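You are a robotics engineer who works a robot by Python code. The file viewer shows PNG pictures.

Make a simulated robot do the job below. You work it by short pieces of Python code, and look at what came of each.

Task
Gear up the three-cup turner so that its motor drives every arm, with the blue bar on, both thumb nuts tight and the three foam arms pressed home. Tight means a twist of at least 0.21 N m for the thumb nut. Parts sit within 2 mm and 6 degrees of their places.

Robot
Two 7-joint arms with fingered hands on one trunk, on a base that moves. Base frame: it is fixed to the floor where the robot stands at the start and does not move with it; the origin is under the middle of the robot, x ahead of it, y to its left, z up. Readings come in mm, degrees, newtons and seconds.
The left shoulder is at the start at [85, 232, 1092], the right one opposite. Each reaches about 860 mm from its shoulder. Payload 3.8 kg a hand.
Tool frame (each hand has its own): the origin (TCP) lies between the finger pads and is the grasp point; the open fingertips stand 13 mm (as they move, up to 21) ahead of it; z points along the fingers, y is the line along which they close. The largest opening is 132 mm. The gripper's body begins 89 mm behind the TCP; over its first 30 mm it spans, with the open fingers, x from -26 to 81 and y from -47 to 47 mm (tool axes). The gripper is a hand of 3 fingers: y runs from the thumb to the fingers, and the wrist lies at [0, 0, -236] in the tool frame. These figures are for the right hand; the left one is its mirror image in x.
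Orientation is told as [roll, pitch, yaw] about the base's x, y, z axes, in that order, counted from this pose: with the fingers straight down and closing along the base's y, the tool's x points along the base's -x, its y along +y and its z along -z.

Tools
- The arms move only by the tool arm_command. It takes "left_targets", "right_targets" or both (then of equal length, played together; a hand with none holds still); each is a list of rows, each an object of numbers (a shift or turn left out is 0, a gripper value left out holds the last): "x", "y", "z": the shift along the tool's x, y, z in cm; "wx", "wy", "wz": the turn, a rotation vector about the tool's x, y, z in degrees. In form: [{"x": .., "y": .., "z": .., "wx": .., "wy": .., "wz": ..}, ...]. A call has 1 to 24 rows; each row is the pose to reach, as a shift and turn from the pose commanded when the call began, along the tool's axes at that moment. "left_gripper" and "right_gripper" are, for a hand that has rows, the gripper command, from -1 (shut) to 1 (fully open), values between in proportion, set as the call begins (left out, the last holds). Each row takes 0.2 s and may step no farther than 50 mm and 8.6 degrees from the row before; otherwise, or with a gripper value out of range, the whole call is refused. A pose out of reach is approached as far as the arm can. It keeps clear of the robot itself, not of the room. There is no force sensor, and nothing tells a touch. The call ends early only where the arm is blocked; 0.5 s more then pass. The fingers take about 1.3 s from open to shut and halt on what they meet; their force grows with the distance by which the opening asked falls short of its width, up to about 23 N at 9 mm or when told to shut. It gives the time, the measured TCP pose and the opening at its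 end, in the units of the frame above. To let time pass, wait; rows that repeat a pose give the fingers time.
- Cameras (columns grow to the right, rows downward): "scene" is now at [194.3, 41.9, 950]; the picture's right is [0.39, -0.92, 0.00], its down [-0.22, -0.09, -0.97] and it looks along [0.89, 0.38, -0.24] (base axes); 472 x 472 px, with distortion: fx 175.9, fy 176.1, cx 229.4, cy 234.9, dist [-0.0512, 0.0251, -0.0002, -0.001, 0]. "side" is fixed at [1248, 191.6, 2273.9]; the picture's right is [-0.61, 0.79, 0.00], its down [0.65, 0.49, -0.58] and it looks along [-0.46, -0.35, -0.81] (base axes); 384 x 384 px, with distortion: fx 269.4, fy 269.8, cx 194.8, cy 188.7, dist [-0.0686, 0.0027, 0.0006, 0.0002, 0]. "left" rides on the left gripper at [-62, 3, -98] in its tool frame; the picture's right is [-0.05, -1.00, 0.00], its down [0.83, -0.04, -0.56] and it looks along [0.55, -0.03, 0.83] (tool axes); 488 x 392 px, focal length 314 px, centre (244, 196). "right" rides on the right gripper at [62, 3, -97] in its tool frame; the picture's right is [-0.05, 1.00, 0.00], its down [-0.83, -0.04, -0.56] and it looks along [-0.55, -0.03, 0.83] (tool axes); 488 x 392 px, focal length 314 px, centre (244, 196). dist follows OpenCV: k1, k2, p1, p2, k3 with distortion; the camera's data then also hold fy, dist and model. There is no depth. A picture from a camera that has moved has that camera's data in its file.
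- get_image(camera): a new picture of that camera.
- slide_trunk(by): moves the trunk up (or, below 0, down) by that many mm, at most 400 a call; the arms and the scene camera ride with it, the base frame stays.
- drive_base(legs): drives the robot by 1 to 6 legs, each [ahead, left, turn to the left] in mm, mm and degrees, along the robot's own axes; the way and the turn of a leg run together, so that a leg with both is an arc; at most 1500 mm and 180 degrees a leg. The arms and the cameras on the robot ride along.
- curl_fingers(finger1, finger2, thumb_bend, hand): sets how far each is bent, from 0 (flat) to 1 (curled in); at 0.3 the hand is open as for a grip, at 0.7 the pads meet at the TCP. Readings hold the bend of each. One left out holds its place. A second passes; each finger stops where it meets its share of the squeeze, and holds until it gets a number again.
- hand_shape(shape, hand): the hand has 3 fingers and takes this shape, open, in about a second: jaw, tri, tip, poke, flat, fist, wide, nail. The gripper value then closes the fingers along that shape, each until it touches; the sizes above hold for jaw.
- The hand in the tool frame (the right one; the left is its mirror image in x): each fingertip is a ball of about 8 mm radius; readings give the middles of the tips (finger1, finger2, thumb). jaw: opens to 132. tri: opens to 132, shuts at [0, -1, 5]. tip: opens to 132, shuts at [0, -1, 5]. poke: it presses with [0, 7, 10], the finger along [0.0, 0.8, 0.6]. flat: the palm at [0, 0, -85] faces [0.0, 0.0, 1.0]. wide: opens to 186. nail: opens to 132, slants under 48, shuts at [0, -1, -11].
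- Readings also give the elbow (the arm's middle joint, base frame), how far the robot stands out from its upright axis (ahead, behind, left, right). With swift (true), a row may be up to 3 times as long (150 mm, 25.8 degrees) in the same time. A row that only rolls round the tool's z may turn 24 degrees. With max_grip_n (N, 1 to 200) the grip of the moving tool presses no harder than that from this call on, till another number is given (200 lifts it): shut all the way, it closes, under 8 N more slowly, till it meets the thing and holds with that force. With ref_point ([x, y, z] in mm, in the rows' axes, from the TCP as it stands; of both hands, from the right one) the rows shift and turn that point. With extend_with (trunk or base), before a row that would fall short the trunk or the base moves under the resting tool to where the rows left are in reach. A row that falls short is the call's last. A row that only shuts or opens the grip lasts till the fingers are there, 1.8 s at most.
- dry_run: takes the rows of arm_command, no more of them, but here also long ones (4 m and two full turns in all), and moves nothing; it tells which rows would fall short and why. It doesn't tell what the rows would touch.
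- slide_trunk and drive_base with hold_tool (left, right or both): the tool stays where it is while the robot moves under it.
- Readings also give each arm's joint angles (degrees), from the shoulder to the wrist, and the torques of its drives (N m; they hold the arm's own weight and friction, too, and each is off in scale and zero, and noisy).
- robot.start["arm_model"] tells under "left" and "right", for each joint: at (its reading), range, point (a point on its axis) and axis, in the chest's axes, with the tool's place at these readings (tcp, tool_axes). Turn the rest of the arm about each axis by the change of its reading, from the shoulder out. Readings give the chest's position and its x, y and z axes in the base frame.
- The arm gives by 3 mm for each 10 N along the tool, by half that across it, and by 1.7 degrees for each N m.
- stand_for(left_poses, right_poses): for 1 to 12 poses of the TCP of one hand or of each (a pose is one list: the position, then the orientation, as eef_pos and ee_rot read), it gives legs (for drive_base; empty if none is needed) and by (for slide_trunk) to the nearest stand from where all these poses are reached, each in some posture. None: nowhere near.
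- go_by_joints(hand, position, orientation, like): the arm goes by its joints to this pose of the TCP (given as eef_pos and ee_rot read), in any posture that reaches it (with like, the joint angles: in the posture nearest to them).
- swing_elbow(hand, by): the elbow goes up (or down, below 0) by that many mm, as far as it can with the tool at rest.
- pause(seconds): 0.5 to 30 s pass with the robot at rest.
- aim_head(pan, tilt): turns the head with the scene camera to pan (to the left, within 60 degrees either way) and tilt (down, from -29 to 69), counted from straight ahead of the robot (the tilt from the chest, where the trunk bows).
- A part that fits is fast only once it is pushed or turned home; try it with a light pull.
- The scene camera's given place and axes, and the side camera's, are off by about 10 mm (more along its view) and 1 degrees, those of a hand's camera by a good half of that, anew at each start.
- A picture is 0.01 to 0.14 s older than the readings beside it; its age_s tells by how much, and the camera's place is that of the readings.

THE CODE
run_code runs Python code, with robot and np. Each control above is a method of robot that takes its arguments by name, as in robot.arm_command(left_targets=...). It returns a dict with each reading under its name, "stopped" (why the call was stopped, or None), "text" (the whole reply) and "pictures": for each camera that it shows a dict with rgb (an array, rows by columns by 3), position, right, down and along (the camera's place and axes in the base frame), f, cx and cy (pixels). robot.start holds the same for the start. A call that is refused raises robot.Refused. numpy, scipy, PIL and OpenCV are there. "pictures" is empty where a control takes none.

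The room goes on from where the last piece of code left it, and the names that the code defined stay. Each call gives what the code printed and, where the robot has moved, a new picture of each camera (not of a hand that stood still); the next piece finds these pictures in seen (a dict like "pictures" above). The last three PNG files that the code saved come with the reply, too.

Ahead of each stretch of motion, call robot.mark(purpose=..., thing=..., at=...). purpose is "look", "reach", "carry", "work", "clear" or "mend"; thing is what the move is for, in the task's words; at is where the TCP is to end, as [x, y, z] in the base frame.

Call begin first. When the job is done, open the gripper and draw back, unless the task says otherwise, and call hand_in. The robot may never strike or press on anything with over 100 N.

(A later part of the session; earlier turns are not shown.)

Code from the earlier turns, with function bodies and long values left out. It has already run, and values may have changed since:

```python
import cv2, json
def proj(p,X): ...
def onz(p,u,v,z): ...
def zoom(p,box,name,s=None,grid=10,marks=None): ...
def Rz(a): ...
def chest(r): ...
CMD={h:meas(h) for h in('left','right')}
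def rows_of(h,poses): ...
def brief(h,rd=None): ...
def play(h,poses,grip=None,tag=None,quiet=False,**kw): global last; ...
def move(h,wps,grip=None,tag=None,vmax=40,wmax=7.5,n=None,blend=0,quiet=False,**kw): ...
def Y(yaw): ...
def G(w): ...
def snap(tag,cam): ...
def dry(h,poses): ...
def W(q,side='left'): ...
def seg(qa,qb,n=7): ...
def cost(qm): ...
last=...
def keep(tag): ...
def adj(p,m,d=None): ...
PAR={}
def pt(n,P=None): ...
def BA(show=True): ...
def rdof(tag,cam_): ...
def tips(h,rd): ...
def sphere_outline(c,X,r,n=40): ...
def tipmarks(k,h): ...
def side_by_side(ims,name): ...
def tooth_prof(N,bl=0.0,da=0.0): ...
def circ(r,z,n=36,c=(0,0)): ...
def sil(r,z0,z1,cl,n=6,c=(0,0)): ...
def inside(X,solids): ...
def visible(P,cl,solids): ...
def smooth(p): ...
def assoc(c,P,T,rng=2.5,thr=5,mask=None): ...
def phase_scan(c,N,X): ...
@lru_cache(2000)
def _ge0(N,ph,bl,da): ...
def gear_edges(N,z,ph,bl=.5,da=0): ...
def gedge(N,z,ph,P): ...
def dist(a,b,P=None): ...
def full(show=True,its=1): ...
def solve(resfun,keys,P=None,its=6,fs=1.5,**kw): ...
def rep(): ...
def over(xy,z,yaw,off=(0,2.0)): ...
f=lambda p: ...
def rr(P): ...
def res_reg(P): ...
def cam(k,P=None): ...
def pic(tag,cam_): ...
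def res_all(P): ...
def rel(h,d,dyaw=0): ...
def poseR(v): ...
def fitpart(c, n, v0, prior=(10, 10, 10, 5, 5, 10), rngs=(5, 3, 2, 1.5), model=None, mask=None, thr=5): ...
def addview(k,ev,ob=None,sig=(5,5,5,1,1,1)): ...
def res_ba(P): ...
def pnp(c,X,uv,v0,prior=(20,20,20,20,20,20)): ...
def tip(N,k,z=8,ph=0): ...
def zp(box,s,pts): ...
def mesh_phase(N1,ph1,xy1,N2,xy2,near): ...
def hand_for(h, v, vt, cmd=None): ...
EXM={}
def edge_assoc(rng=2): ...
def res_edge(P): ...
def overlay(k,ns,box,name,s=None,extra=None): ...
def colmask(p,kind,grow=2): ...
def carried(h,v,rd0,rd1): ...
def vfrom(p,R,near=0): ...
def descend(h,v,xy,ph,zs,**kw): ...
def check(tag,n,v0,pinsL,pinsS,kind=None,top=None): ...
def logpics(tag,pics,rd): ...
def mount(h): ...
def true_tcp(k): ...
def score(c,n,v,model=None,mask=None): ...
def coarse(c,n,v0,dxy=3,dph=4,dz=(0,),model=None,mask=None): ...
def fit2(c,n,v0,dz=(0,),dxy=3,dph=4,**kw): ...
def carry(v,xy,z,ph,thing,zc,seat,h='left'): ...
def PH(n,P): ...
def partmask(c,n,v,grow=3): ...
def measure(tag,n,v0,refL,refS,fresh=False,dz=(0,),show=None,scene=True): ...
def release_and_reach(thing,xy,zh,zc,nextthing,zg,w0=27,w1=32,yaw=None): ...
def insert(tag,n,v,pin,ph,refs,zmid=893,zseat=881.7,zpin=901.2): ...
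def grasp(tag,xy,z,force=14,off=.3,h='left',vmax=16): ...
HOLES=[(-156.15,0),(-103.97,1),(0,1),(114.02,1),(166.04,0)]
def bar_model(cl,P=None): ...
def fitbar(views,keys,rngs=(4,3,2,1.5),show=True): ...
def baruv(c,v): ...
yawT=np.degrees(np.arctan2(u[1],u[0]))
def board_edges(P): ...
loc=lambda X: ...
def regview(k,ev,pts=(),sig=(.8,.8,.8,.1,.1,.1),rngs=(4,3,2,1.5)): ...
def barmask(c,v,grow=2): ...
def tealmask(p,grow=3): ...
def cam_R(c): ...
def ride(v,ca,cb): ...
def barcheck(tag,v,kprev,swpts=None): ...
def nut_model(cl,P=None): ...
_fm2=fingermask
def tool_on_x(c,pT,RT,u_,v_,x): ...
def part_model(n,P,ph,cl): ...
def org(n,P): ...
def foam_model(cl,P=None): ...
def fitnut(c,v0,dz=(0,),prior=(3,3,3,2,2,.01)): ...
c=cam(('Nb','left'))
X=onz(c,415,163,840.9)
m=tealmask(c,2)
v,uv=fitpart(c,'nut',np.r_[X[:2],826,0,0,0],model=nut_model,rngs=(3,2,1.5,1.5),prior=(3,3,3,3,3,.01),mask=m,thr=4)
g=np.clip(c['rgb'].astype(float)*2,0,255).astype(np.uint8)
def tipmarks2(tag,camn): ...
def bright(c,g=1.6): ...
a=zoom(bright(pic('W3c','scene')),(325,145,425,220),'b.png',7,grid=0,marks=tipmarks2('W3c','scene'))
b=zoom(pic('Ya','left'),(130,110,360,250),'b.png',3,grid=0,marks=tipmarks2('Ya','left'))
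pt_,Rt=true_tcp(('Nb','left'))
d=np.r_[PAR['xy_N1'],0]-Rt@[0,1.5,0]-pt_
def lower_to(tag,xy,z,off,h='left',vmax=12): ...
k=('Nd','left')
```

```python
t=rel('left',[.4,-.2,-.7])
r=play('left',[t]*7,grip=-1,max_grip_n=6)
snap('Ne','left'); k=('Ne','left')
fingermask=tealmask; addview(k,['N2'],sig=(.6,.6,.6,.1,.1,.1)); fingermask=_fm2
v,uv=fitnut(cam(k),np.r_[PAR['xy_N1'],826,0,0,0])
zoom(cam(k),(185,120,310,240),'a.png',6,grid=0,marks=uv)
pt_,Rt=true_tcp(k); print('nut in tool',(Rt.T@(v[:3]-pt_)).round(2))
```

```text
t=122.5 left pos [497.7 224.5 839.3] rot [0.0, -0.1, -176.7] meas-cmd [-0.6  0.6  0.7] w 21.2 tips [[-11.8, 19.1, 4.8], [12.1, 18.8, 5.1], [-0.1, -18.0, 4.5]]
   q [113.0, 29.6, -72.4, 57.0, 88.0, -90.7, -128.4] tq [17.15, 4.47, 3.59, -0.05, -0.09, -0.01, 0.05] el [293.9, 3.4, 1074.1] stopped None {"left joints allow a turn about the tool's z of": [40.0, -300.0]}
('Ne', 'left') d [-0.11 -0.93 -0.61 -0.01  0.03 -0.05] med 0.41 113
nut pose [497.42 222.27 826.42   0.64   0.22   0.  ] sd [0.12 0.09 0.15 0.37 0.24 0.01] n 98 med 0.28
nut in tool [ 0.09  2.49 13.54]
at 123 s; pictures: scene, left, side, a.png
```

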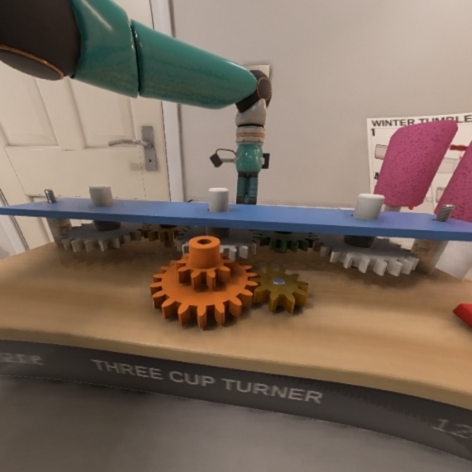

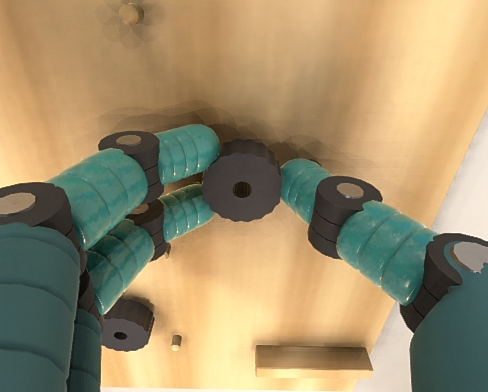

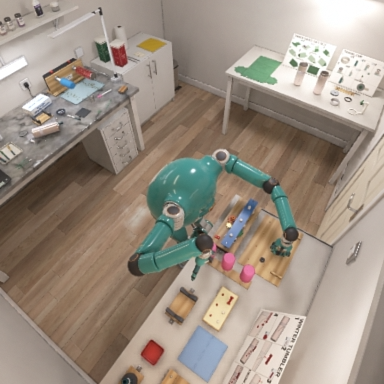

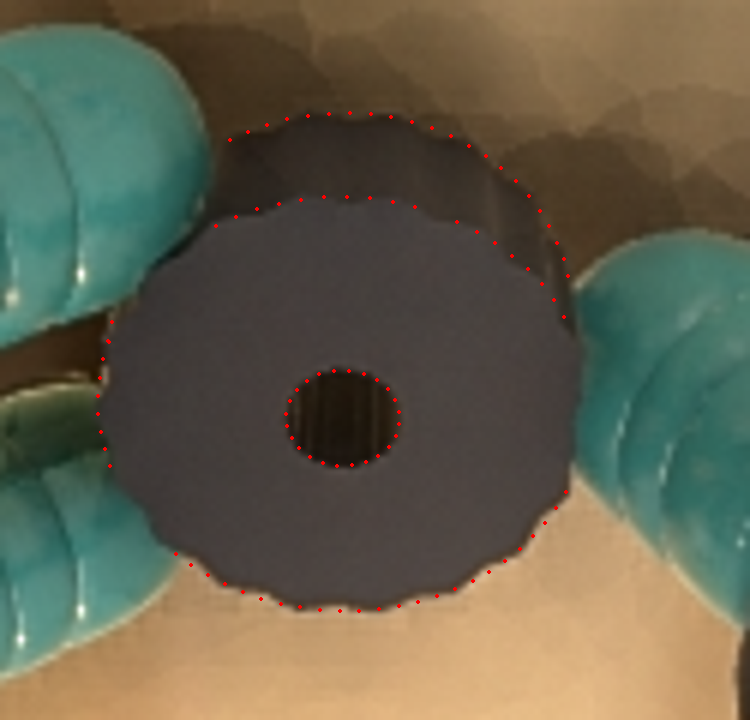

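```python
def nutcarry(v,xy,zend,zc,dyaw,thing):
    n=24; ps=[]; t=np.arange(1,n+1)
    sm=lambda s:np.clip(s,0,1)**2*(3-2*np.clip(s,0,1))
    z=v[2]+(zc-v[2])*sm(t/10)+(zend-zc)*sm((t-19)/5); f=sm((t-4)/17); w=np.r_[0,.5,np.ones(21),.5]; yw=np.cumsum(w)/w.sum()*dyaw
    for i in range(n): ps.append(hand_for('left',np.r_[v[:3],0,0,0],np.r_[v[:2]+(xy-v[:2])*f[i],z[i],0,0,yw[i]]))
    robot.mark(purpose='carry',thing=thing,at=[float(x) for x in ps[-1][0]-[0,0,zend-920]])
    print(dry('left',ps).split('\n')[0],[(int(p[0][1]),int(p[0][2])) for p in ps])
    return play('left',ps)
vprev=v; kprev=('Ne','left')
r=nutcarry(v,PAR['xy_P1'],931,948,184,'first thumb nut')
```

```text
left hand would fall short: row 24 (row 24: joint 6, 7 at its end (1 is at the shoulder); short by 1.0 mm and 95.0 degrees; another posture of the arm reaches the last pose; with extend_with the robot looks for a place from which the rows are in reach) [(223, 841), (223, 851), (224, 864), (224, 881), (221, 899), (213, 917), (201, 933), (185, 947), (166, 956), (145, 960), (122, 960), (98, 960), (74, 960), (50, 960), (27, 960), (6, 960), (-12, 960), (-28, 960), (-40, 960), (-48, 958), (-51, 954), (-52, 949), (-52, 944), (-52, 943)]
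t=127.8 left pos [339.2 -52.1 943.8] rot [-0.1, -0.1, 6.9] meas-cmd [0.9 0.1 0.6] w 21.2 tips [[-11.8, 19.1, 4.8], [12.1, 18.8, 5.1], [-0.1, -18.0, 4.5]]
   q [115.8, 84.1, -66.2, 136.6, 110.7, -90.8, 83.9] tq [9.92, 3.2, 4.46, -2.35, -0.06, 0.01, 0.06] el [53.5, -142.1, 1163.1] stopped None {"left joints allow a turn about the tool's z of": [260.0, -90.0]}
at 128 s; pictures: scene, left, side
```

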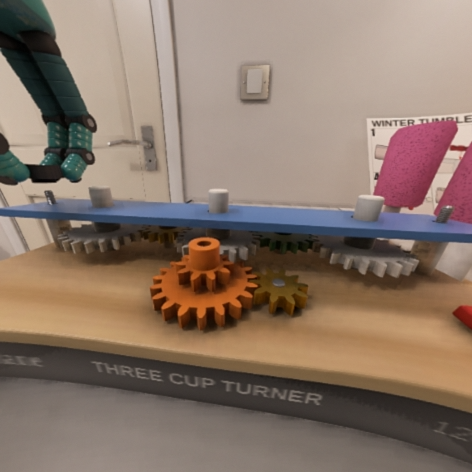

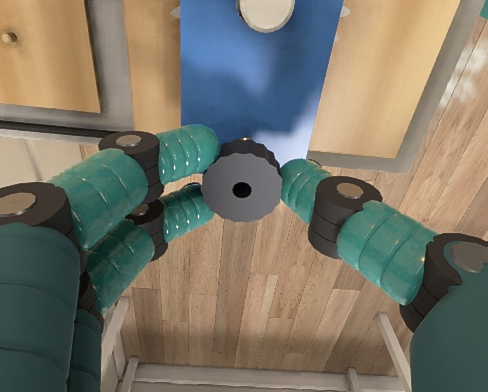

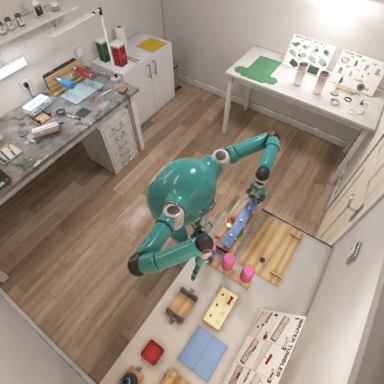

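```python
keep('Nf')
PAR['s_bar'][3]=8.6
def stud_top(cl,P):
    zb=P['z_board'][0]; z1=910.7-zb; z2=P['z_stud'][0]-zb; r2=P['s_post'][1]
    a,b=circ(r2-.3,z2-.3,10); kk=(a[:,:2]@cl[:2])<-.25*r2*np.hypot(*cl[:2]); E=[sil(r2,z1+1,z2-1,cl,8),(a[kk],b[kk])]
    return np.concatenate([e[0] for e in E]),np.concatenate([e[1] for e in E]),[]
def shaft_top(cl,P):
    E=[sil(7.95,911.5-881.7,44,cl,8),circ(7.72,45.3)]
    return np.concatenate([e[0] for e in E]),np.concatenate([e[1] for e in E]),[]
_pm6=part_model; _org6=org
def part_model(n,P,ph,cl):
    if n=='bar':
        R=Rz(yawT); a,b,_=bar_model(R.T@cl,P); kk=np.min([np.hypot(a[:,0]-x,a[:,1]) for x,_ in HOLES],0)>10; return a[kk]@R.T,b[kk]@R.T,[]
    if n[:2]=='st': return stud_top(cl,P)
    if n[:2]=='sh': return shaft_top(cl,P)
    return _pm6(n,P,ph,cl)
PAR['xy_barc']=PAR['xy_A2'].copy()
def org(n,P):
    if n=='bar': return np.r_[P['xy_barc'],904.75]
    if n[:2]=='st': return _org6(n[2:],P)
    if n[:2]=='sh': return np.r_[P['xy_'+n[2:]],881.7]
    return _org6(n,P)
def nutmask(c,v,grow=3):
    m=np.zeros(c['rgb'].shape[:2],np.uint8); X=np.r_[circ(14,4)[0],circ(14,15)[0]]@poseR(v).T+v[:3]
    cv2.fillConvexPoly(m,cv2.convexHull(proj(c,X).round().astype(np.int32)),1); return cv2.dilate(m,np.ones((2*grow+1,2*grow+1),np.uint8))>0
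_assoc=assoc
def assoc(c,P,T,rng=2.5,thr=5,mask=None):
    q,n,ok,g=_assoc(c,P,T,rng,thr,mask); ok&=((P-c['position'])@c['along'])>30; return q,n,ok,g
def nutmeasure(tag,v,kprev,refs):
    k=(tag,'left'); PAR['d_%s_left'%tag]=np.zeros(6); v0=ride(v,cam(kprev),cam(k)); v0[5]=0
    v,uv=fitnut(cam(k),v0); c0=cam(k); EXM[k]=nutmask(c0,v)
    regview(k,refs,sig=(1,1,1,.1,.1,.1)); v=ride(v,c0,cam(k)); print('nut',v.round(2))
    pt_,Rt=true_tcp(k); print('tcp',pt_.round(1),'nut in tool',(Rt.T@(v[:3]-pt_)).round(2))
    ks=(tag,'scene'); EXM[ks]=fingermask(pic(*ks)); regview(ks,['O@','M','bar','shA1','shA2','shA3','stP1','stP2'],sig=(1,1,1,.2,.2,.2),rngs=(2.5,1.5))
    return v,uv
v,uv=nutmeasure('Nf',vprev,kprev,['bar','shA1','brd']); print(PAR['xy_P1'])
def nutuv(c,v): 
    cl=poseR(v).T@(c['position']-v[:3]); Pp,T,So=nut_model(cl); return proj(c,Pp[visible(Pp,cl,So)]@poseR(v).T+v[:3])
a=overlay(('Nf','left'),['bar','shA1','brd','stP1'],(110,0,420,230),'a.png',3,extra=uv)
b=overlay(('Nf','scene'),['shA1','stP1'],(15,150,115,215),'a.png',7,extra=nutuv(cam(('Nf','scene')),v)[::3])
side_by_side([a,b],'a.png')
```

```text
nut pose [337.5  -50.21 929.39  -0.65  -0.15  -0.  ] sd [0.13 0.1  0.17 0.41 0.25 0.01] n 91 med 0.34
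('Nf', 'left') d [-0.5  -0.2   0.2   0.29  0.03 -0.04] [0.19 0.13 0.14 0.05 0.09 0.07] med 0.48 {'bar': 21, 'shA1': 14, 'brd': 30} 
nut [336.93 -49.84 929.58  -0.37  -0.12  -0.04]
tcp [337.6 -52.3 943.3] nut in tool [ 0.4   2.54 13.72]
('Nf', 'scene') d [-0.46 -0.11  0.04 -0.04 -0.01 -0.07] [0.08 0.06 0.16 0.07 0.02 0.03] med 0.4 {'O@': 301, 'M': 91, 'bar': 173, 'shA1': 42, 'shA2': 51, 'shA3': 52, 'stP1': 19, 'stP2': 20} 
[339.060646   -50.57788543]
at 128 s; pictures: a.png
```

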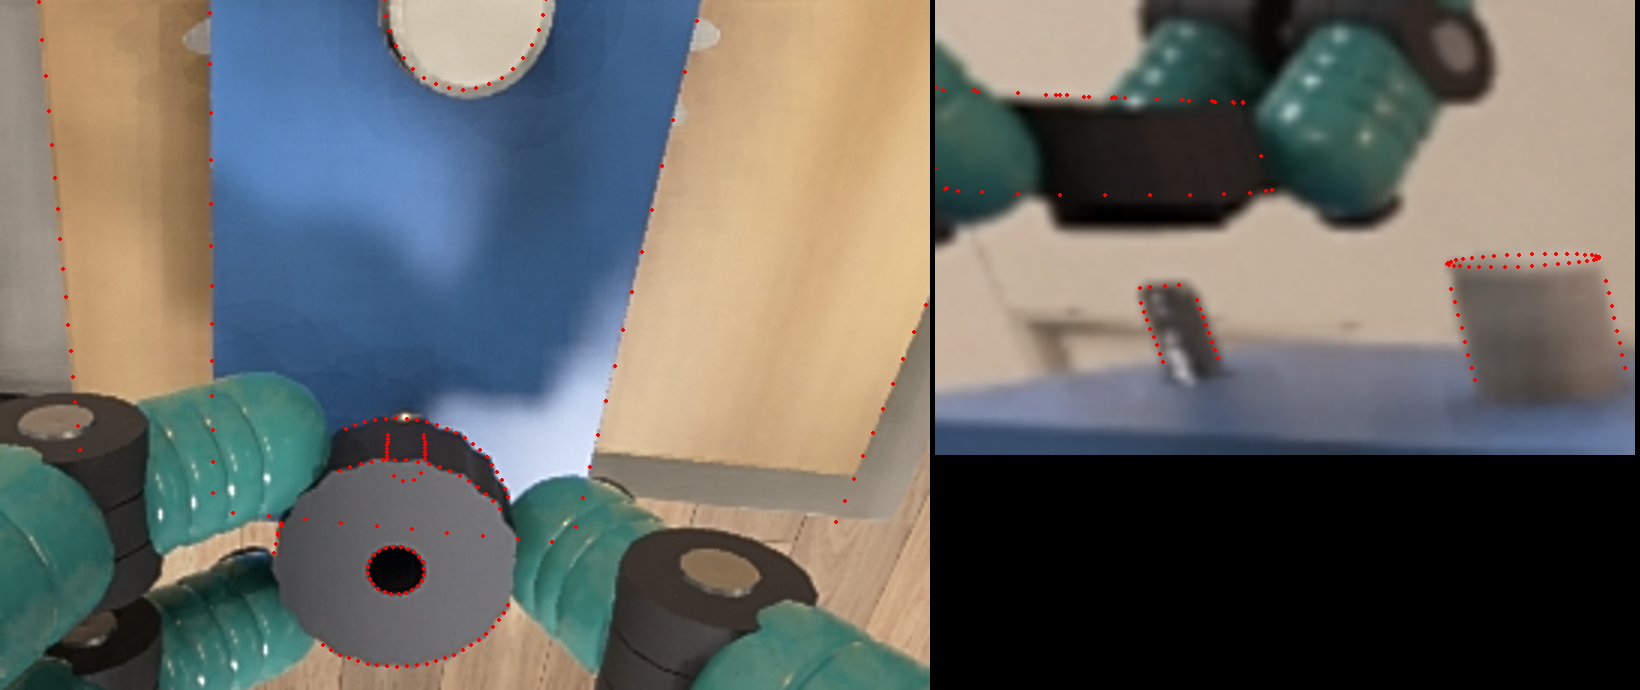

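```python
def shaft_top(cl,P):
    a,b=circ(8.0,44.4,36); kk=(a[:,:2]@cl[:2])<(-.2*8*np.hypot(*cl[:2]) if np.hypot(*cl[:2])>25 else 1e9)
    E=[sil(8.0,911.5-881.7,44,cl,8),(a[kk],b[kk]),circ(7.05,45.4)]
    return np.concatenate([e[0] for e in E]),np.concatenate([e[1] for e in E]),[]
k=('Nf','left'); c0=cam(k); regview(k,['bar','shA1','brd'],sig=(1,1,1,.1,.1,.1),rngs=(1.5,1.2,1.2)); v=ride(v,c0,cam(k)); print(v.round(2))
def collar_uv(c,v,r_=8.): return proj(c,np.r_[circ(r_,0,24)[0],sil(r_,0,4,c['position']-v[:3],4)[0]]+v[:3])
a=overlay(k,['bar','shA1','stP1'],(215,0,315,160),'a.png',6)
b=overlay(('Nf','scene'),['stP1'],(22,160,72,210),'a.png',16,extra=collar_uv(cam(('Nf','scene')),v))
side_by_side([a,b],'a.png')
```

```text
('Nf', 'left') d [-0.28 -0.33  0.16  0.31 -0.   -0.03] [0.18 0.13 0.14 0.05 0.09 0.07] med 0.35 {'bar': 20, 'shA1': 19, 'brd': 28} 
[337.22 -49.95 929.51  -0.35  -0.15  -0.03]
at 128 s; pictures: a.png
```

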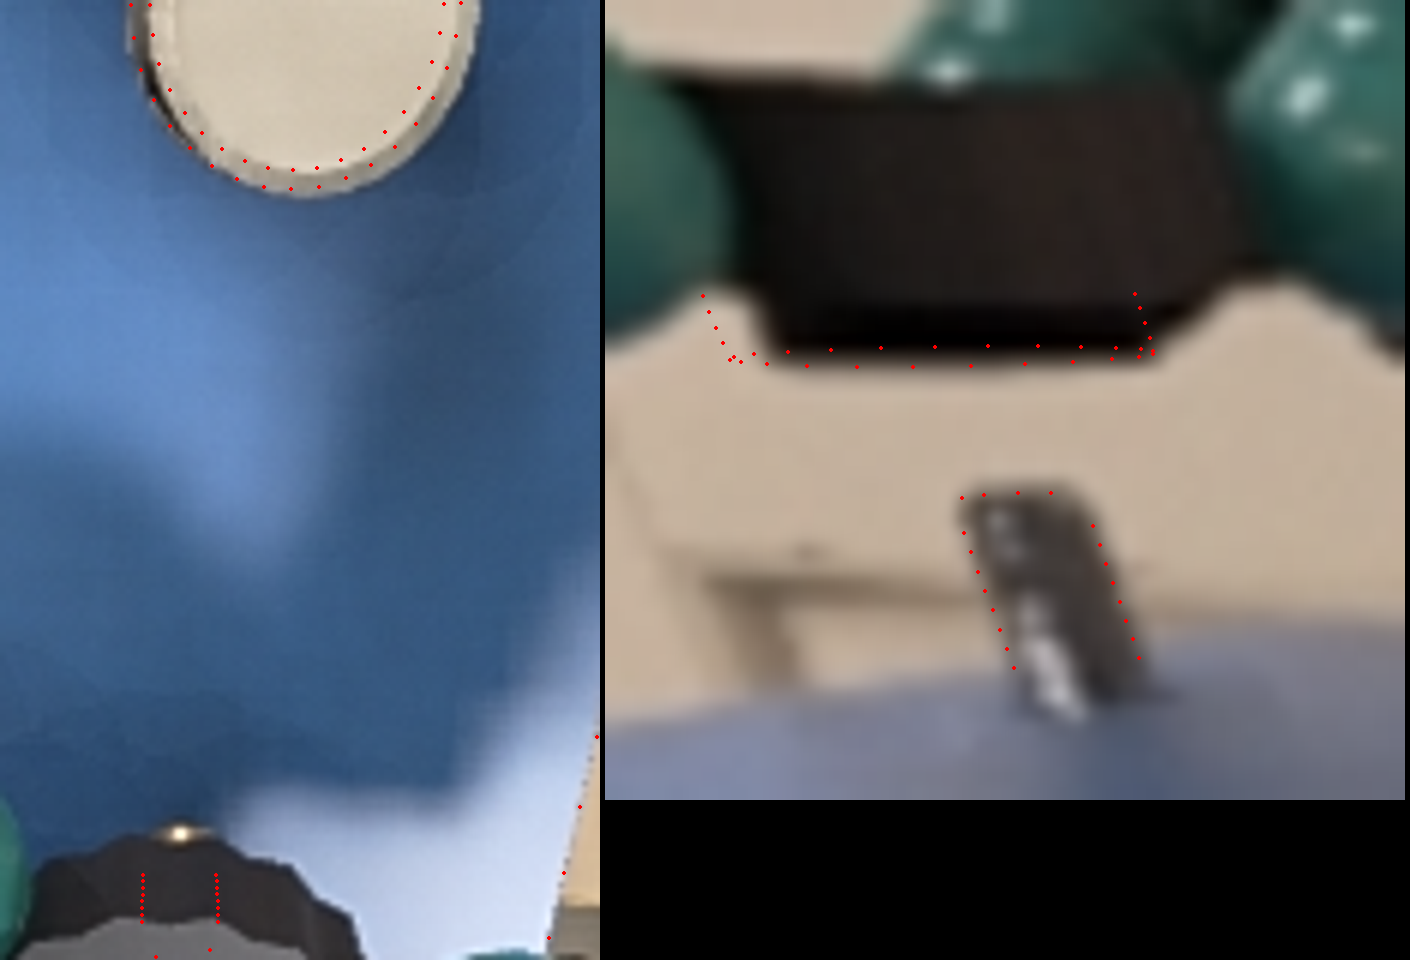

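```python
vN=np.r_[337.75,-49.3,929.5,0,0,0]
r=descend('left',vN,PAR['xy_P1'],0,[927,924.5,922.5,920.8])
snap('Ng','left'); snap('Ng','scene')
v,uv=nutmeasure('Ng',v,('Nf','left'),['bar','shA1','brd'])
a=overlay(('Ng','left'),['bar','shA1','stP1'],(190,0,320,230),'a.png',4,extra=uv)
b=overlay(('Ng','scene'),['stP1'],(22,165,72,215),'a.png',16,extra=collar_uv(cam(('Ng','scene')),np.r_[PAR['xy_P1'],v[2]],7.2))
side_by_side([a,b],'a.png')
```

```text
t=128.7 left pos [340.4 -53.6 935.5] rot [-0.3, -0.1, 6.7] meas-cmd [ 0.8 -0.1  1. ] w 21.2 tips [[-11.8, 19.1, 4.8], [12.1, 18.8, 5.1], [-0.1, -18.0, 4.5]]
   q [114.8, 83.7, -66.6, 137.3, 109.4, -90.0, 84.4] tq [8.59, 3.47, 3.94, -2.16, -0.15, 0.15, 0.04] el [53.6, -141.9, 1158.9] stopped None {"left joints allow a turn about the tool's z of": [260.0, -90.0]}
nut pose [339.49 -51.05 921.69  -0.76  -1.39   0.  ] sd [0.13 0.11 0.17 0.41 0.24 0.01] n 88 med 0.32
('Ng', 'left') d [-0.19 -0.02  0.09  0.2   0.01  0.04] [0.17 0.11 0.12 0.05 0.09 0.08] med 0.6 {'bar': 19, 'shA1': 23, 'brd': 30} 
nut [339.3  -50.74 921.76  -0.56  -1.39   0.04]
tcp [339.7 -53.3 935.1] nut in tool [ 0.07  2.6  13.3 ]
('Ng', 'scene') d [-0.37 -0.14 -0.04  0.02  0.06 -0.04] [0.08 0.06 0.15 0.07 0.02 0.03] med 0.45 {'O@': 302, 'M': 92, 'bar': 175, 'shA1': 61, 'shA2': 64, 'shA3': 49, 'stP1': 16, 'stP2': 20}
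at 129 s; pictures: scene, left, side, a.png
```

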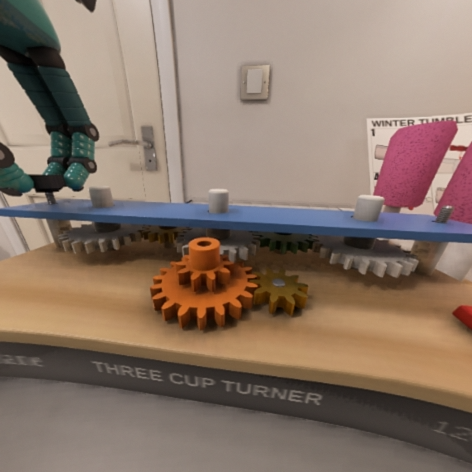

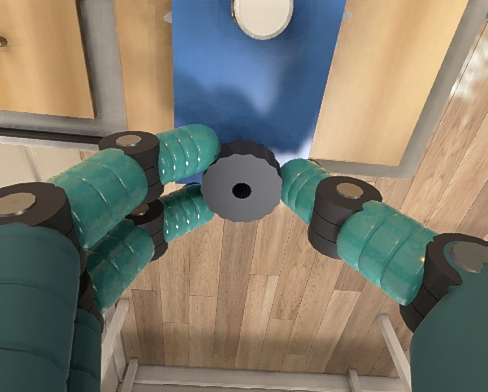

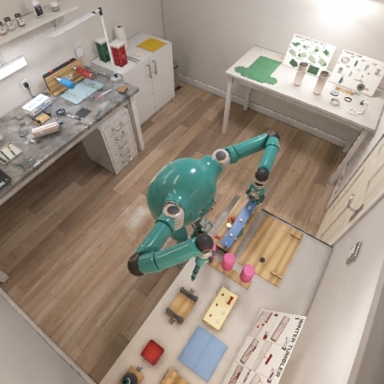

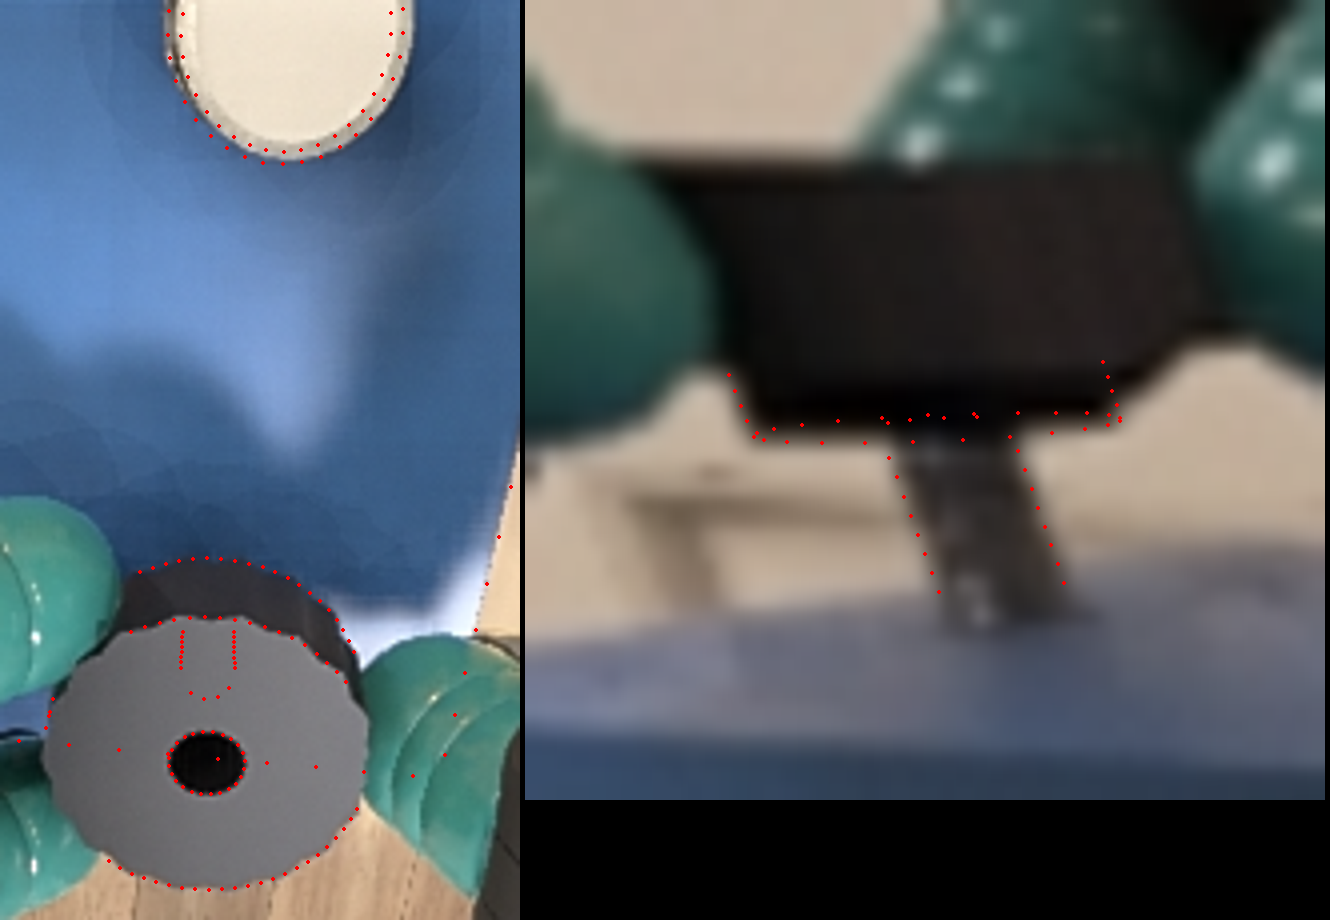

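```python
def roll(h,deg,dz=0.,ref=(0,0,0),step=22,grip=None,pre=0,zs=None,quiet=False,**kw):
    # deg>0: clockwise seen from above; dz>0: down
    global last
    n=int(np.ceil(abs(deg)/step))+1; w=np.ones(n); w[0]=w[-1]=.5; f=np.r_[np.zeros(pre),np.cumsum(w)/w.sum()]
    z=f*dz if zs is None else zs(f)
    rows=[dict(z=float(zz/10),wz=float(ff*deg)) for ff,zz in zip(f,z)]
    a={h+'_targets':rows}
    if grip is not None: a[h+'_gripper']=float(grip)
    rd=robot.arm_command(ref_point=[float(x) for x in ref],**a,**kw); last=rd
    p,R=CMD[h]; ref=np.array(ref,float); Rn=R@Rz(deg); CMD[h]=(p+R@ref+R@[0,0,z[-1]]-Rn@ref,Rn)
    if not quiet: brief(h)
    return rd
robot.mark(purpose='work',thing='first thumb nut',at=[339.,-50.6,934.])
r=roll('left',245,dz=1.0,ref=(.1,2.55,0))
def nutz(tag,z0,xy):
    snap(tag,'left'); snap(tag,'scene'); k=(tag,'left'); PAR['d_%s_left'%tag]=np.zeros(6)
    v,uv=fitnut(cam(k),np.r_[xy,z0,0,0,0],dz=(-2,-1,0,1)); pt_,Rt=true_tcp(k); print('tcp',pt_.round(1),'nut in tool',(Rt.T@(v[:3]-pt_)).round(2))
    ks=(tag,'scene'); EXM[ks]=fingermask(pic(*ks)); regview(ks,['O@','M','bar','shA1','shA2','shA3'],sig=(1,1,1,.2,.2,.2),rngs=(2.5,1.5))
    return v
v=nutz('Nh',921,PAR['xy_P1'])
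b=zoom(bright(pic('Nh','scene'),1.5),(15,160,85,215),'a.png',14,grid=0,marks=collar_uv(cam(('Nh','scene')),np.r_[PAR['xy_P1'],921.75],7.2))
```

```text
t=131.8 left pos [341.6 -49.6 933.7] rot [-0.1, 0.0, 121.9] meas-cmd [ 0.3 -0.1  0.2] w 21.0 tips [[-11.8, 19.1, 4.8], [12.1, 18.8, 5.1], [-0.1, -18.0, 4.5]]
   q [99.7, 78.2, -48.2, 136.3, 107.1, -99.2, -157.4] tq [9.9, 5.2, 3.83, -1.53, -0.2, 0.18, 0.11] el [57.4, -122.9, 1112.8] stopped None {"left joints allow a turn about the tool's z of": [10.0, -330.0]}
nut pose [340.1  -49.82 919.85   0.89  -0.34  -0.  ] sd [0.12 0.11 0.16 0.28 0.39 0.01] n 83 med 0.26
tcp [342.2 -48.2 933.5] nut in tool [ 0.23  2.68 13.63]
('Nh', 'scene') d [-0.6  -0.29 -0.22  0.16  0.03 -0.15] [0.1  0.08 0.16 0.07 0.03 0.05] med 0.5 {'O@': 296, 'M': 88, 'bar': 172, 'shA1': 51, 'shA2': 57, 'shA3': 57}
at 132 s; pictures: scene, left, side, a.png
```

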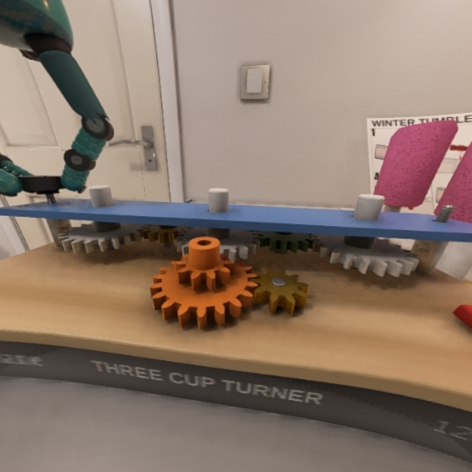

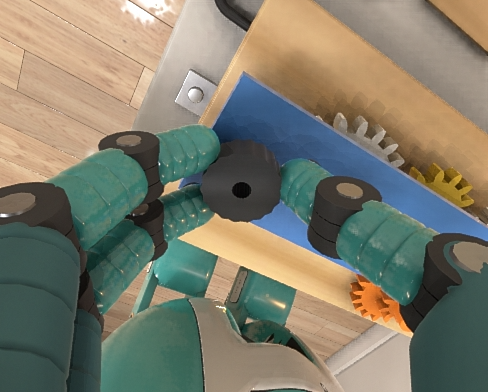

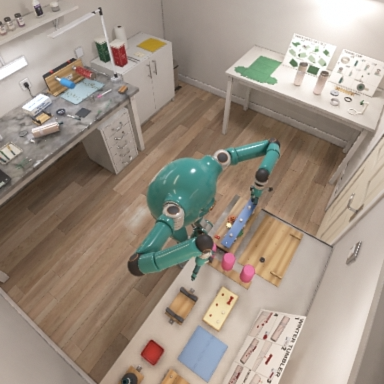

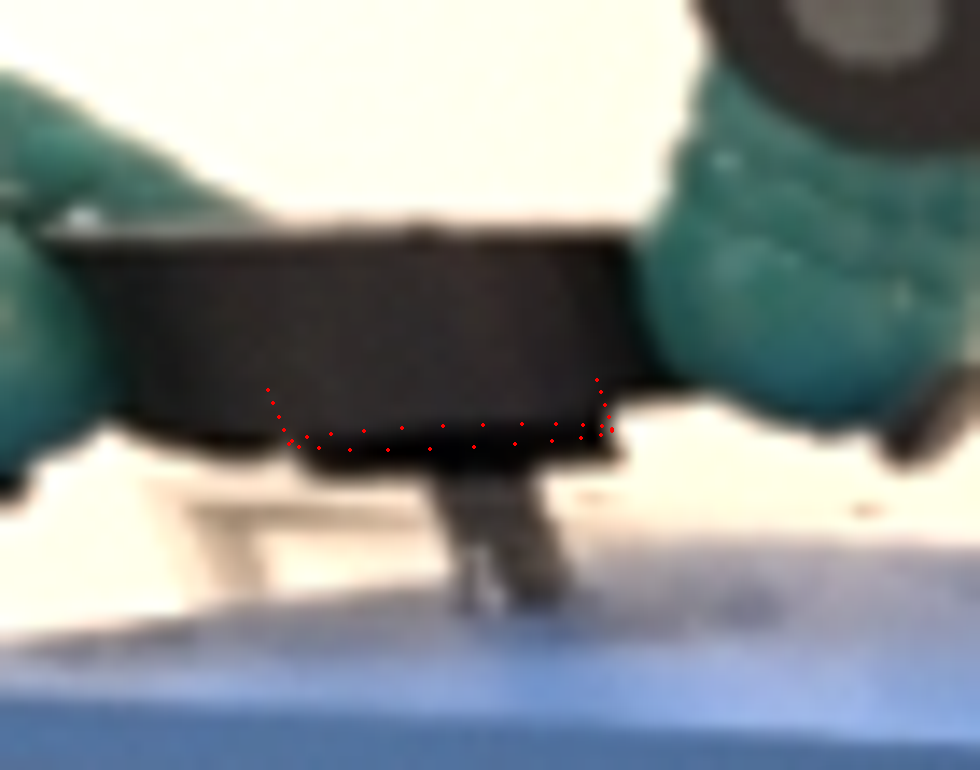

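```python
REF=(.1,2.4,0)
r=roll('left',-315,dz=-.2,ref=REF,grip=G(31),pre=2,step=23)
v=nutz('Ni',920,PAR['xy_P1'])
a=zoom(bright(pic('Ni','scene'),1.5),(15,160,85,215),'a.png',10,grid=0,marks=collar_uv(cam(('Ni','scene')),np.r_[PAR['xy_P1'],920],7.2))
```

```text
t=136.2 left pos [341.4 -49.7 934.6] rot [-0.1, 0.3, 77.3] meas-cmd [-0.3  1.6  0.9] w 30.1 tips [[-11.5, 23.2, 4.7], [12.6, 23.2, 5.1], [0.2, -23.1, 4.3]]
   q [119.4, 83.9, -71.5, 137.0, 109.9, -88.3, 154.6] tq [10.18, 2.33, 4.19, -2.78, -0.16, 0.18, 0.08] el [56.6, -141.0, 1168.1] stopped None {"left joints allow a turn about the tool's z of": [330.0, -20.0]}
nut pose [338.6  -48.95 915.37   0.67   0.46  -0.  ] sd [0.06 0.1  0.13 0.23 0.26 0.01] n 138 med 0.31
tcp [341.  -49.7 933.9] nut in tool [-0.28  2.53 18.51]
('Ni', 'scene') d [-0.5  -0.08 -0.13  0.04  0.04 -0.13] [0.1  0.08 0.16 0.07 0.02 0.04] med 0.4 {'O@': 299, 'M': 94, 'bar': 169, 'shA1': 65, 'shA2': 57, 'shA3': 48}
at 136 s; pictures: scene, left, side, a.png
```

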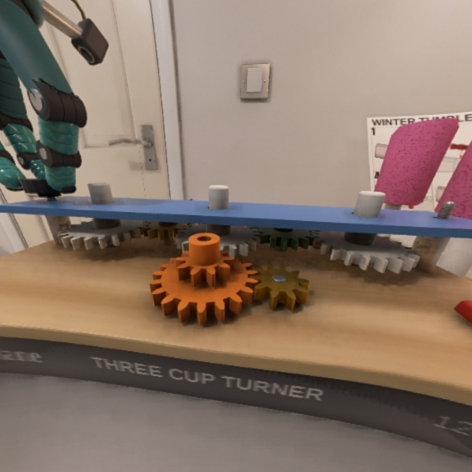

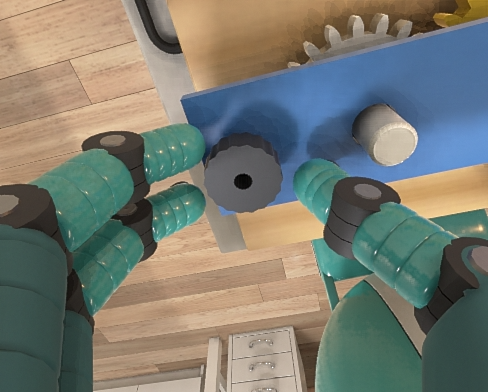

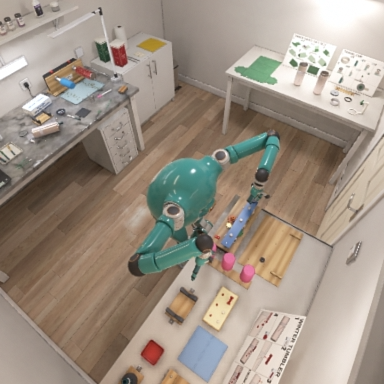

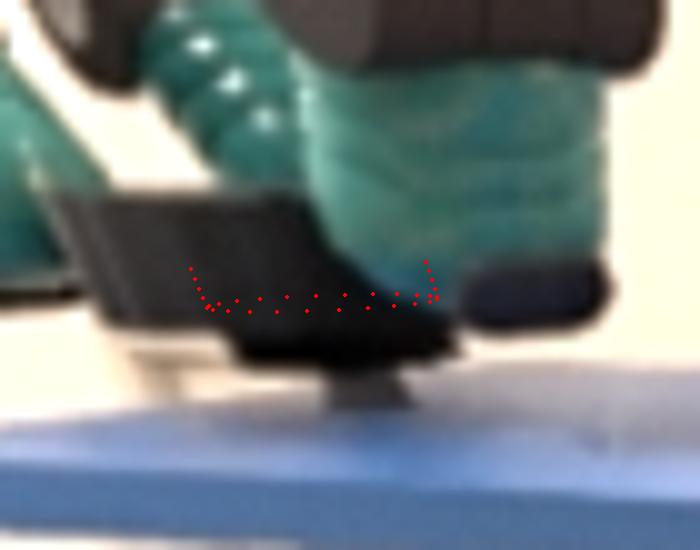

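```python
R_=CMD['left'][1]
t=(CMD['left'][0]+R_@np.array([-.3,.2,4.7]),R_)
r=play('left',[t,t],quiet=True)
r=play('left',[t]*4,grip=-1,max_grip_n=10)
r=roll('left',312,dz=1.5,ref=REF,step=23,zs=lambda f:np.minimum(f*6,.6)+f*1.0)
v=nutz('Nj',914.5,PAR['xy_P1'])
def nutshow(tag,xy,z,box): return zoom(bright(pic(tag,'scene'),1.5),box,'a.png',10,grid=0,marks=collar_uv(cam((tag,'scene')),np.r_[xy,z],7.2))
nutshow('Nj',PAR['xy_P1'],915.4,(15,160,85,215))
```

```text
t=138.4 left pos [341.9 -50.4 930.3] rot [0.0, 0.2, 77.1] meas-cmd [0.3 0.6 1.3] w 18.9 tips [[-11.6, 17.9, 5.3], [12.2, 17.9, 5.8], [0.1, -18.4, 3.8]]
   q [118.8, 83.8, -71.8, 137.3, 109.2, -87.9, 154.5] tq [10.19, 1.89, 4.28, -1.88, -0.11, -0.02, 0.07] el [56.5, -143.6, 1167.6] stopped None {"left joints allow a turn about the tool's z of": [330.0, -20.0]}
t=141.8 left pos [341.  -49.6 928.7] rot [0.1, 0.3, 124.8] meas-cmd [-0.1 -0.5  1.3] w 19.1 tips [[-11.6, 17.9, 5.3], [11.0, 17.8, 5.9], [0.1, -18.4, 3.8]]
   q [100.2, 78.6, -50.2, 136.4, 106.6, -97.8, -155.0] tq [9.41, 5.26, 4.53, -2.07, -0.5, -0.12, 0.04] el [52.3, -124.5, 1117.4] stopped None {"left joints allow a turn about the tool's z of": [20.0, -330.0]}
nut pose [339.15 -50.99 914.43   0.66   0.21  -0.  ] sd [0.13 0.11 0.17 0.3  0.41 0.01] n 85 med 0.4
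tcp [341.1 -49.6 928.3] nut in tool [-0.11  2.37 13.83]
('Nj', 'scene') d [-0.56 -0.27 -0.31  0.19  0.02 -0.18] [0.11 0.08 0.16 0.07 0.03 0.05] med 0.5 {'O@': 303, 'M': 93, 'bar': 164, 'shA1': 46, 'shA2': 60, 'shA3': 62}
at 142 s; pictures: scene, left, side, a.png
```

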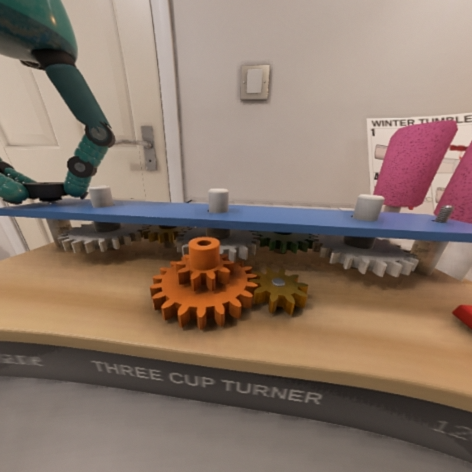

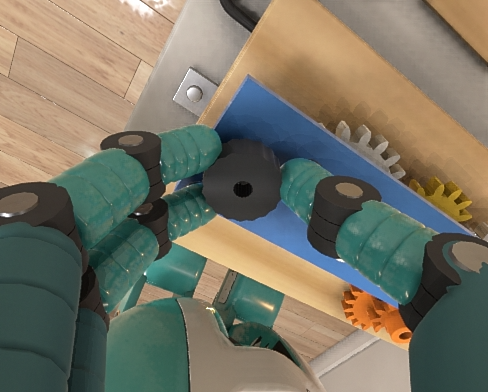

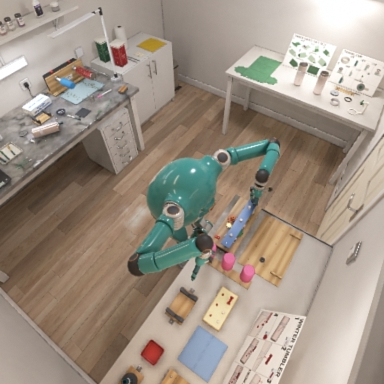

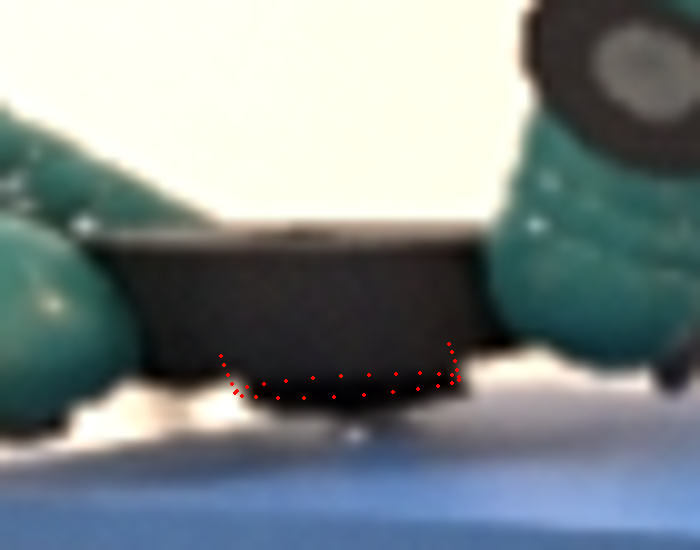

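```python
def cycle(deg=312,dz=1.3,force=10,back=312,up=0.):
    roll('left',-back,dz=0,ref=REF,grip=G(30),pre=2,step=23,quiet=True,zs=lambda f:-up*np.minimum(1,np.minimum(f*5,(1-f)*5)))
    play('left',[CMD['left']]*4,grip=-1,max_grip_n=force,quiet=True); print('gripped',last['left_width'],last['left_fingertips'],last['left_joint torques'][6])
    return roll('left',deg,dz=dz,ref=REF,step=23)
def nutz(tag,z0,xy,sh='shA1'):
    snap(tag,'left'); snap(tag,'scene'); k=(tag,'left'); PAR['d_%s_left'%tag]=np.zeros(6)
    v,uv=fitnut(cam(k),np.r_[xy,z0,0,0,0],dz=(-2,-1,0,1)); pt_,Rt=true_tcp(k); print('tcp',pt_.round(1),'nut in tool',(Rt.T@(v[:3]-pt_)).round(2))
    ks=(tag,'scene'); EXM[ks]=fingermask(pic(*ks)); regview(ks,['O@','M','bar','shA1','shA2','shA3'],sig=(1,1,1,.2,.2,.2),rngs=(2.5,1.5))
    return v
def topz(tag,xy,z0):
    # height of the nut's underside from its far top edge in the scene picture
    c=cam((tag,'scene')); a,b=circ(13.5,14.9,90); cl=c['position'][:2]-xy; kk=(a[:,:2]@cl)<-.6*13.5*np.hypot(*cl); a=a[kk];b=b[kk]
    m=tealmask(c,3); Q={'z':np.array([z0])}
    for rng in(2.5,1.5):
        q,nn,ok,g=assoc(c,a+np.r_[xy,Q['z']],b,rng,10,m)
        if ok.sum()<3: return None
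        solve(lambda P:((proj(c,a[ok]+np.r_[xy,P['z']])-q[ok])*nn[ok]).sum(1)/.3,['z'],Q,its=3)
    return round(float(Q['z'][0]),2),int(ok.sum())
print([topz(t,PAR['xy_P1'],z) for t,z in[('Ng',921.7),('Nh',920),('Ni',915.4),('Nj',914)]])
r=cycle()
v=nutz('Nk',912.8,PAR['xy_P1']); print(topz('Nk',PAR['xy_P1'],912.8))
nutshow('Nk',PAR['xy_P1'],910.7,(15,160,85,215))
```

```text
[(920.61, 5), (919.05, 21), (914.28, 6), (914.03, 19)]
gripped 20.4 [[-12.0, 18.2, 5.0], [12.0, 18.2, 5.1], [-0.1, -17.8, 2.8]] 0.06
t=151.8 left pos [342.1 -49.4 926.5] rot [0.1, 0.0, 124.8] meas-cmd [ 1.  -0.3  0.4] w 20.4 tips [[-12.0, 18.2, 5.0], [12.0, 18.3, 5.4], [-0.1, -17.8, 2.8]]
   q [100.6, 78.8, -50.3, 136.5, 106.5, -97.8, -154.8] tq [10.53, 4.95, 4.9, -2.11, -0.38, 0.04, 0.04] el [54.1, -126.7, 1111.4] stopped None {"left joints allow a turn about the tool's z of": [20.0, -330.0]}
nut pose [338.6  -51.31 913.57   0.27   0.83   0.  ] sd [0.13 0.1  0.17 0.29 0.4  0.01] n 86 med 0.39
tcp [340.7 -49.5 926.3] nut in tool [ 0.26  2.76 12.76]
('Nk', 'scene') d [-0.44 -0.32 -0.22  0.14  0.05 -0.12] [0.11 0.08 0.16 0.07 0.03 0.05] med 0.47 {'O@': 298, 'M': 90, 'bar': 159, 'shA1': 47, 'shA2': 67, 'shA3': 57} 
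(912.74, 20)
at 152 s; pictures: scene, side, a.png
```

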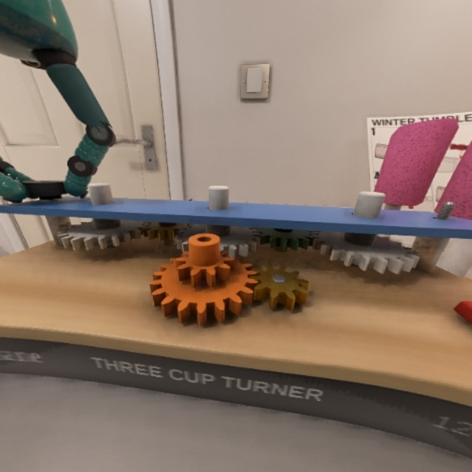

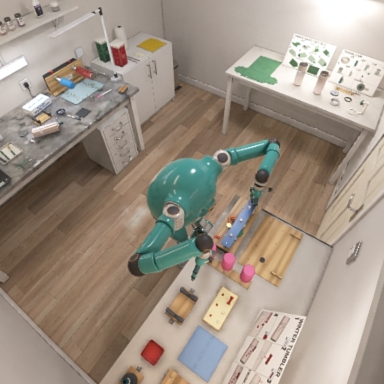

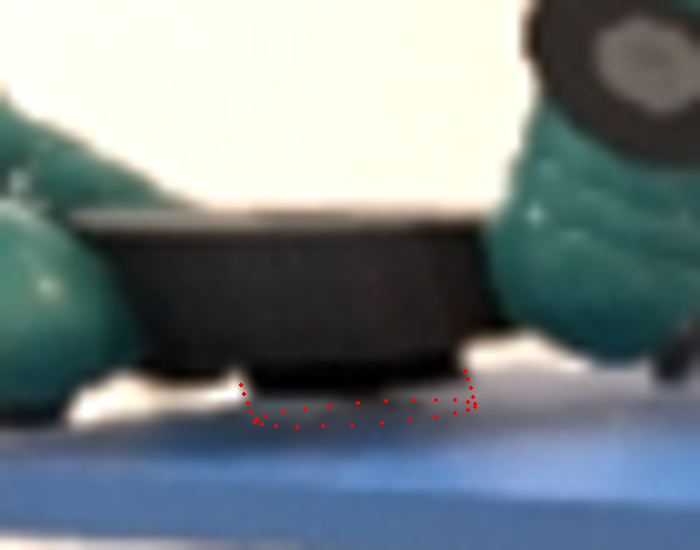

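```python
def nutz2(tag,z0,xy,refs):
    k=(tag,'left'); PAR['d_%s_left'%tag]=np.zeros(6); c0=cam(k)
    import io,contextlib
    with contextlib.redirect_stdout(io.StringIO()):
        v,uv=fitnut(c0,np.r_[xy,z0,0,0,0],dz=(-2,-1,0,1)); EXM[k]=nutmask(c0,v); regview(k,refs,sig=(1,1,1,.1,.1,.1),rngs=(4,3,2,1.5)); v=ride(v,c0,cam(k))
        v2,_=fitpart(cam(k),'nut',np.r_[xy,v[2],0,0,0],model=nut_model,rngs=(2.5,1.5,1.5),prior=(.05,.3,3,.05,.05,.01),mask=tealmask(c0,2),thr=4)
    pt_,Rt=true_tcp(k); print(tag,'nut',v[:5].round(2),'z on axis',v2[2].round(2),'tcp',pt_.round(1),'d',PAR['d_%s_left'%tag].round(2)); return v
def collarz(tag,xy,z0):
    c=cam((tag,'scene')); a,b=circ(7.2,0,90); cl=c['position'][:2]-xy; kk=(a[:,:2]@cl)>.3*7.2*np.hypot(*cl); a=a[kk];b=b[kk]; Q={'z':np.array([z0])}
    for rng in(2,1.5):
        q,nn,ok,g=assoc(c,a+np.r_[xy,Q['z']],b,rng,5,None)
        solve(lambda P:((proj(c,a[ok]+np.r_[xy,P['z']])-q[ok])*nn[ok]).sum(1)/.3,['z'],Q,its=3)
    return round(float(Q['z'][0]),2)
for t,z in[('Nh',920),('Ni',915.4),('Nj',914.3),('Nk',913.4)]:
    nutz2(t,z,PAR['xy_P1'],['bar','brd']+(['shA1'] if t=='Ni' else [])); print('  collar',collarz(t,PAR['xy_P1'],z))
```

```text
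Nh nut [339.08 -50.96 919.51   0.73  -0.22] z on axis 919.44 tcp [341.2 -49.3 933.1] d [-0.8  -0.85 -0.41 -0.16  0.12 -0.01]
  collar 919.97
Ni nut [339.45 -50.86 913.9    0.23   0.46] z on axis 913.78 tcp [341.8 -51.5 932.5] d [ 0.76 -1.08 -1.85 -0.43 -0.04  0.02]
  collar 914.84
Nj nut [339.36 -50.74 914.13   0.62   0.11] z on axis 914.35 tcp [341.3 -49.4 928. ] d [ 0.29  0.38 -0.23 -0.04  0.05 -0.06]
  collar 914.03
Nk nut [339.25 -50.84 913.24   0.15   0.63] z on axis 913.47 tcp [341.2 -49.  926.1] d [ 0.68  0.84 -0.28 -0.16  0.06 -0.05]
  collar 913.29
at 152 s; pictures: none, as the robot has not moved
```

```python
for tag,z in(('Nl',912.5),('Nm',911.7)):
    r=cycle(dz=.4,up=1.)
    snap(tag,'left'); snap(tag,'scene'); nutz2(tag,z,PAR['xy_P1'],['bar','brd'])
    ks=(tag,'scene'); EXM[ks]=fingermask(pic(*ks)); regview(ks,['O@','M','bar','shA1','shA2','shA3'],sig=(1,1,1,.2,.2,.2),rngs=(2.5,1.5)); print('  collar',collarz(tag,PAR['xy_P1'],z))
    if abs(last['left_joint torques'][6])>.22: break
nutshow(tag,PAR['xy_P1'],910.7,(15,160,85,215))
```

```text
gripped 20.0 [[-13.0, 17.1, 4.7], [13.1, 18.6, 5.3], [-0.4, -18.5, 4.0]] 0.05
t=160.8 left pos [341.6 -48.7 925.3] rot [0.0, -0.1, 125.2] meas-cmd [ 0.5  0.4 -0.4] w 19.2 tips [[-13.0, 17.1, 4.7], [13.1, 18.6, 5.3], [-1.1, -18.5, 4.2]]
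   q [100.4, 78.7, -50.3, 136.8, 106.2, -97.8, -154.3] tq [10.38, 4.95, 4.56, -2.7, -0.64, -0.24, -0.01] el [54.7, -125.4, 1114.2] stopped None {"left joints allow a turn about the tool's z of": [20.0, -330.0]}
Nl nut [339.37 -50.78 912.68   0.22   0.66] z on axis 912.83 tcp [341.3 -49.9 925.4] d [-0.11 -0.56 -0.33 -0.02  0.15  0.05]
('Nl', 'scene') d [-0.52 -0.25 -0.19  0.09  0.02 -0.13] [0.11 0.08 0.16 0.07 0.03 0.05] med 0.47 {'O@': 292, 'M': 94, 'bar': 153, 'shA1': 44, 'shA2': 59, 'shA3': 60} 
  collar 912.19
gripped 19.8 [[-12.8, 16.6, 4.5], [12.7, 17.9, 5.4], [0.5, -18.9, 4.3]] 0.05
t=169.9 left pos [341.5 -49.1 923.8] rot [0.4, 0.0, 124.9] meas-cmd [ 0.4  0.  -1.5] w 19.7 tips [[-12.8, 16.6, 4.5], [12.7, 17.9, 5.4], [0.4, -18.8, 4.0]]
   q [101.1, 78.9, -51.9, 136.5, 106.2, -97.2, -154.9] tq [10.02, 4.95, 5.09, -1.97, -0.3, 0.13, 0.11] el [57.9, -125.3, 1119.4] stopped None {"left joints allow a turn about the tool's z of": [20.0, -330.0]}
Nm nut [340.33 -50.83 911.58   0.26   0.57] z on axis 913.12 tcp [341.8 -49.1 925.2] d [-0.02 -0.44  1.14 -0.03  0.06 -0.12]
('Nm', 'scene') d [-0.53 -0.37 -0.37  0.2   0.02 -0.17] [0.11 0.08 0.17 0.07 0.03 0.05] med 0.52 {'O@': 294, 'M': 89, 'bar': 156, 'shA1': 41, 'shA2': 62, 'shA3': 65} 
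  collar 911.42
at 170 s; pictures: scene, side, a.png
```

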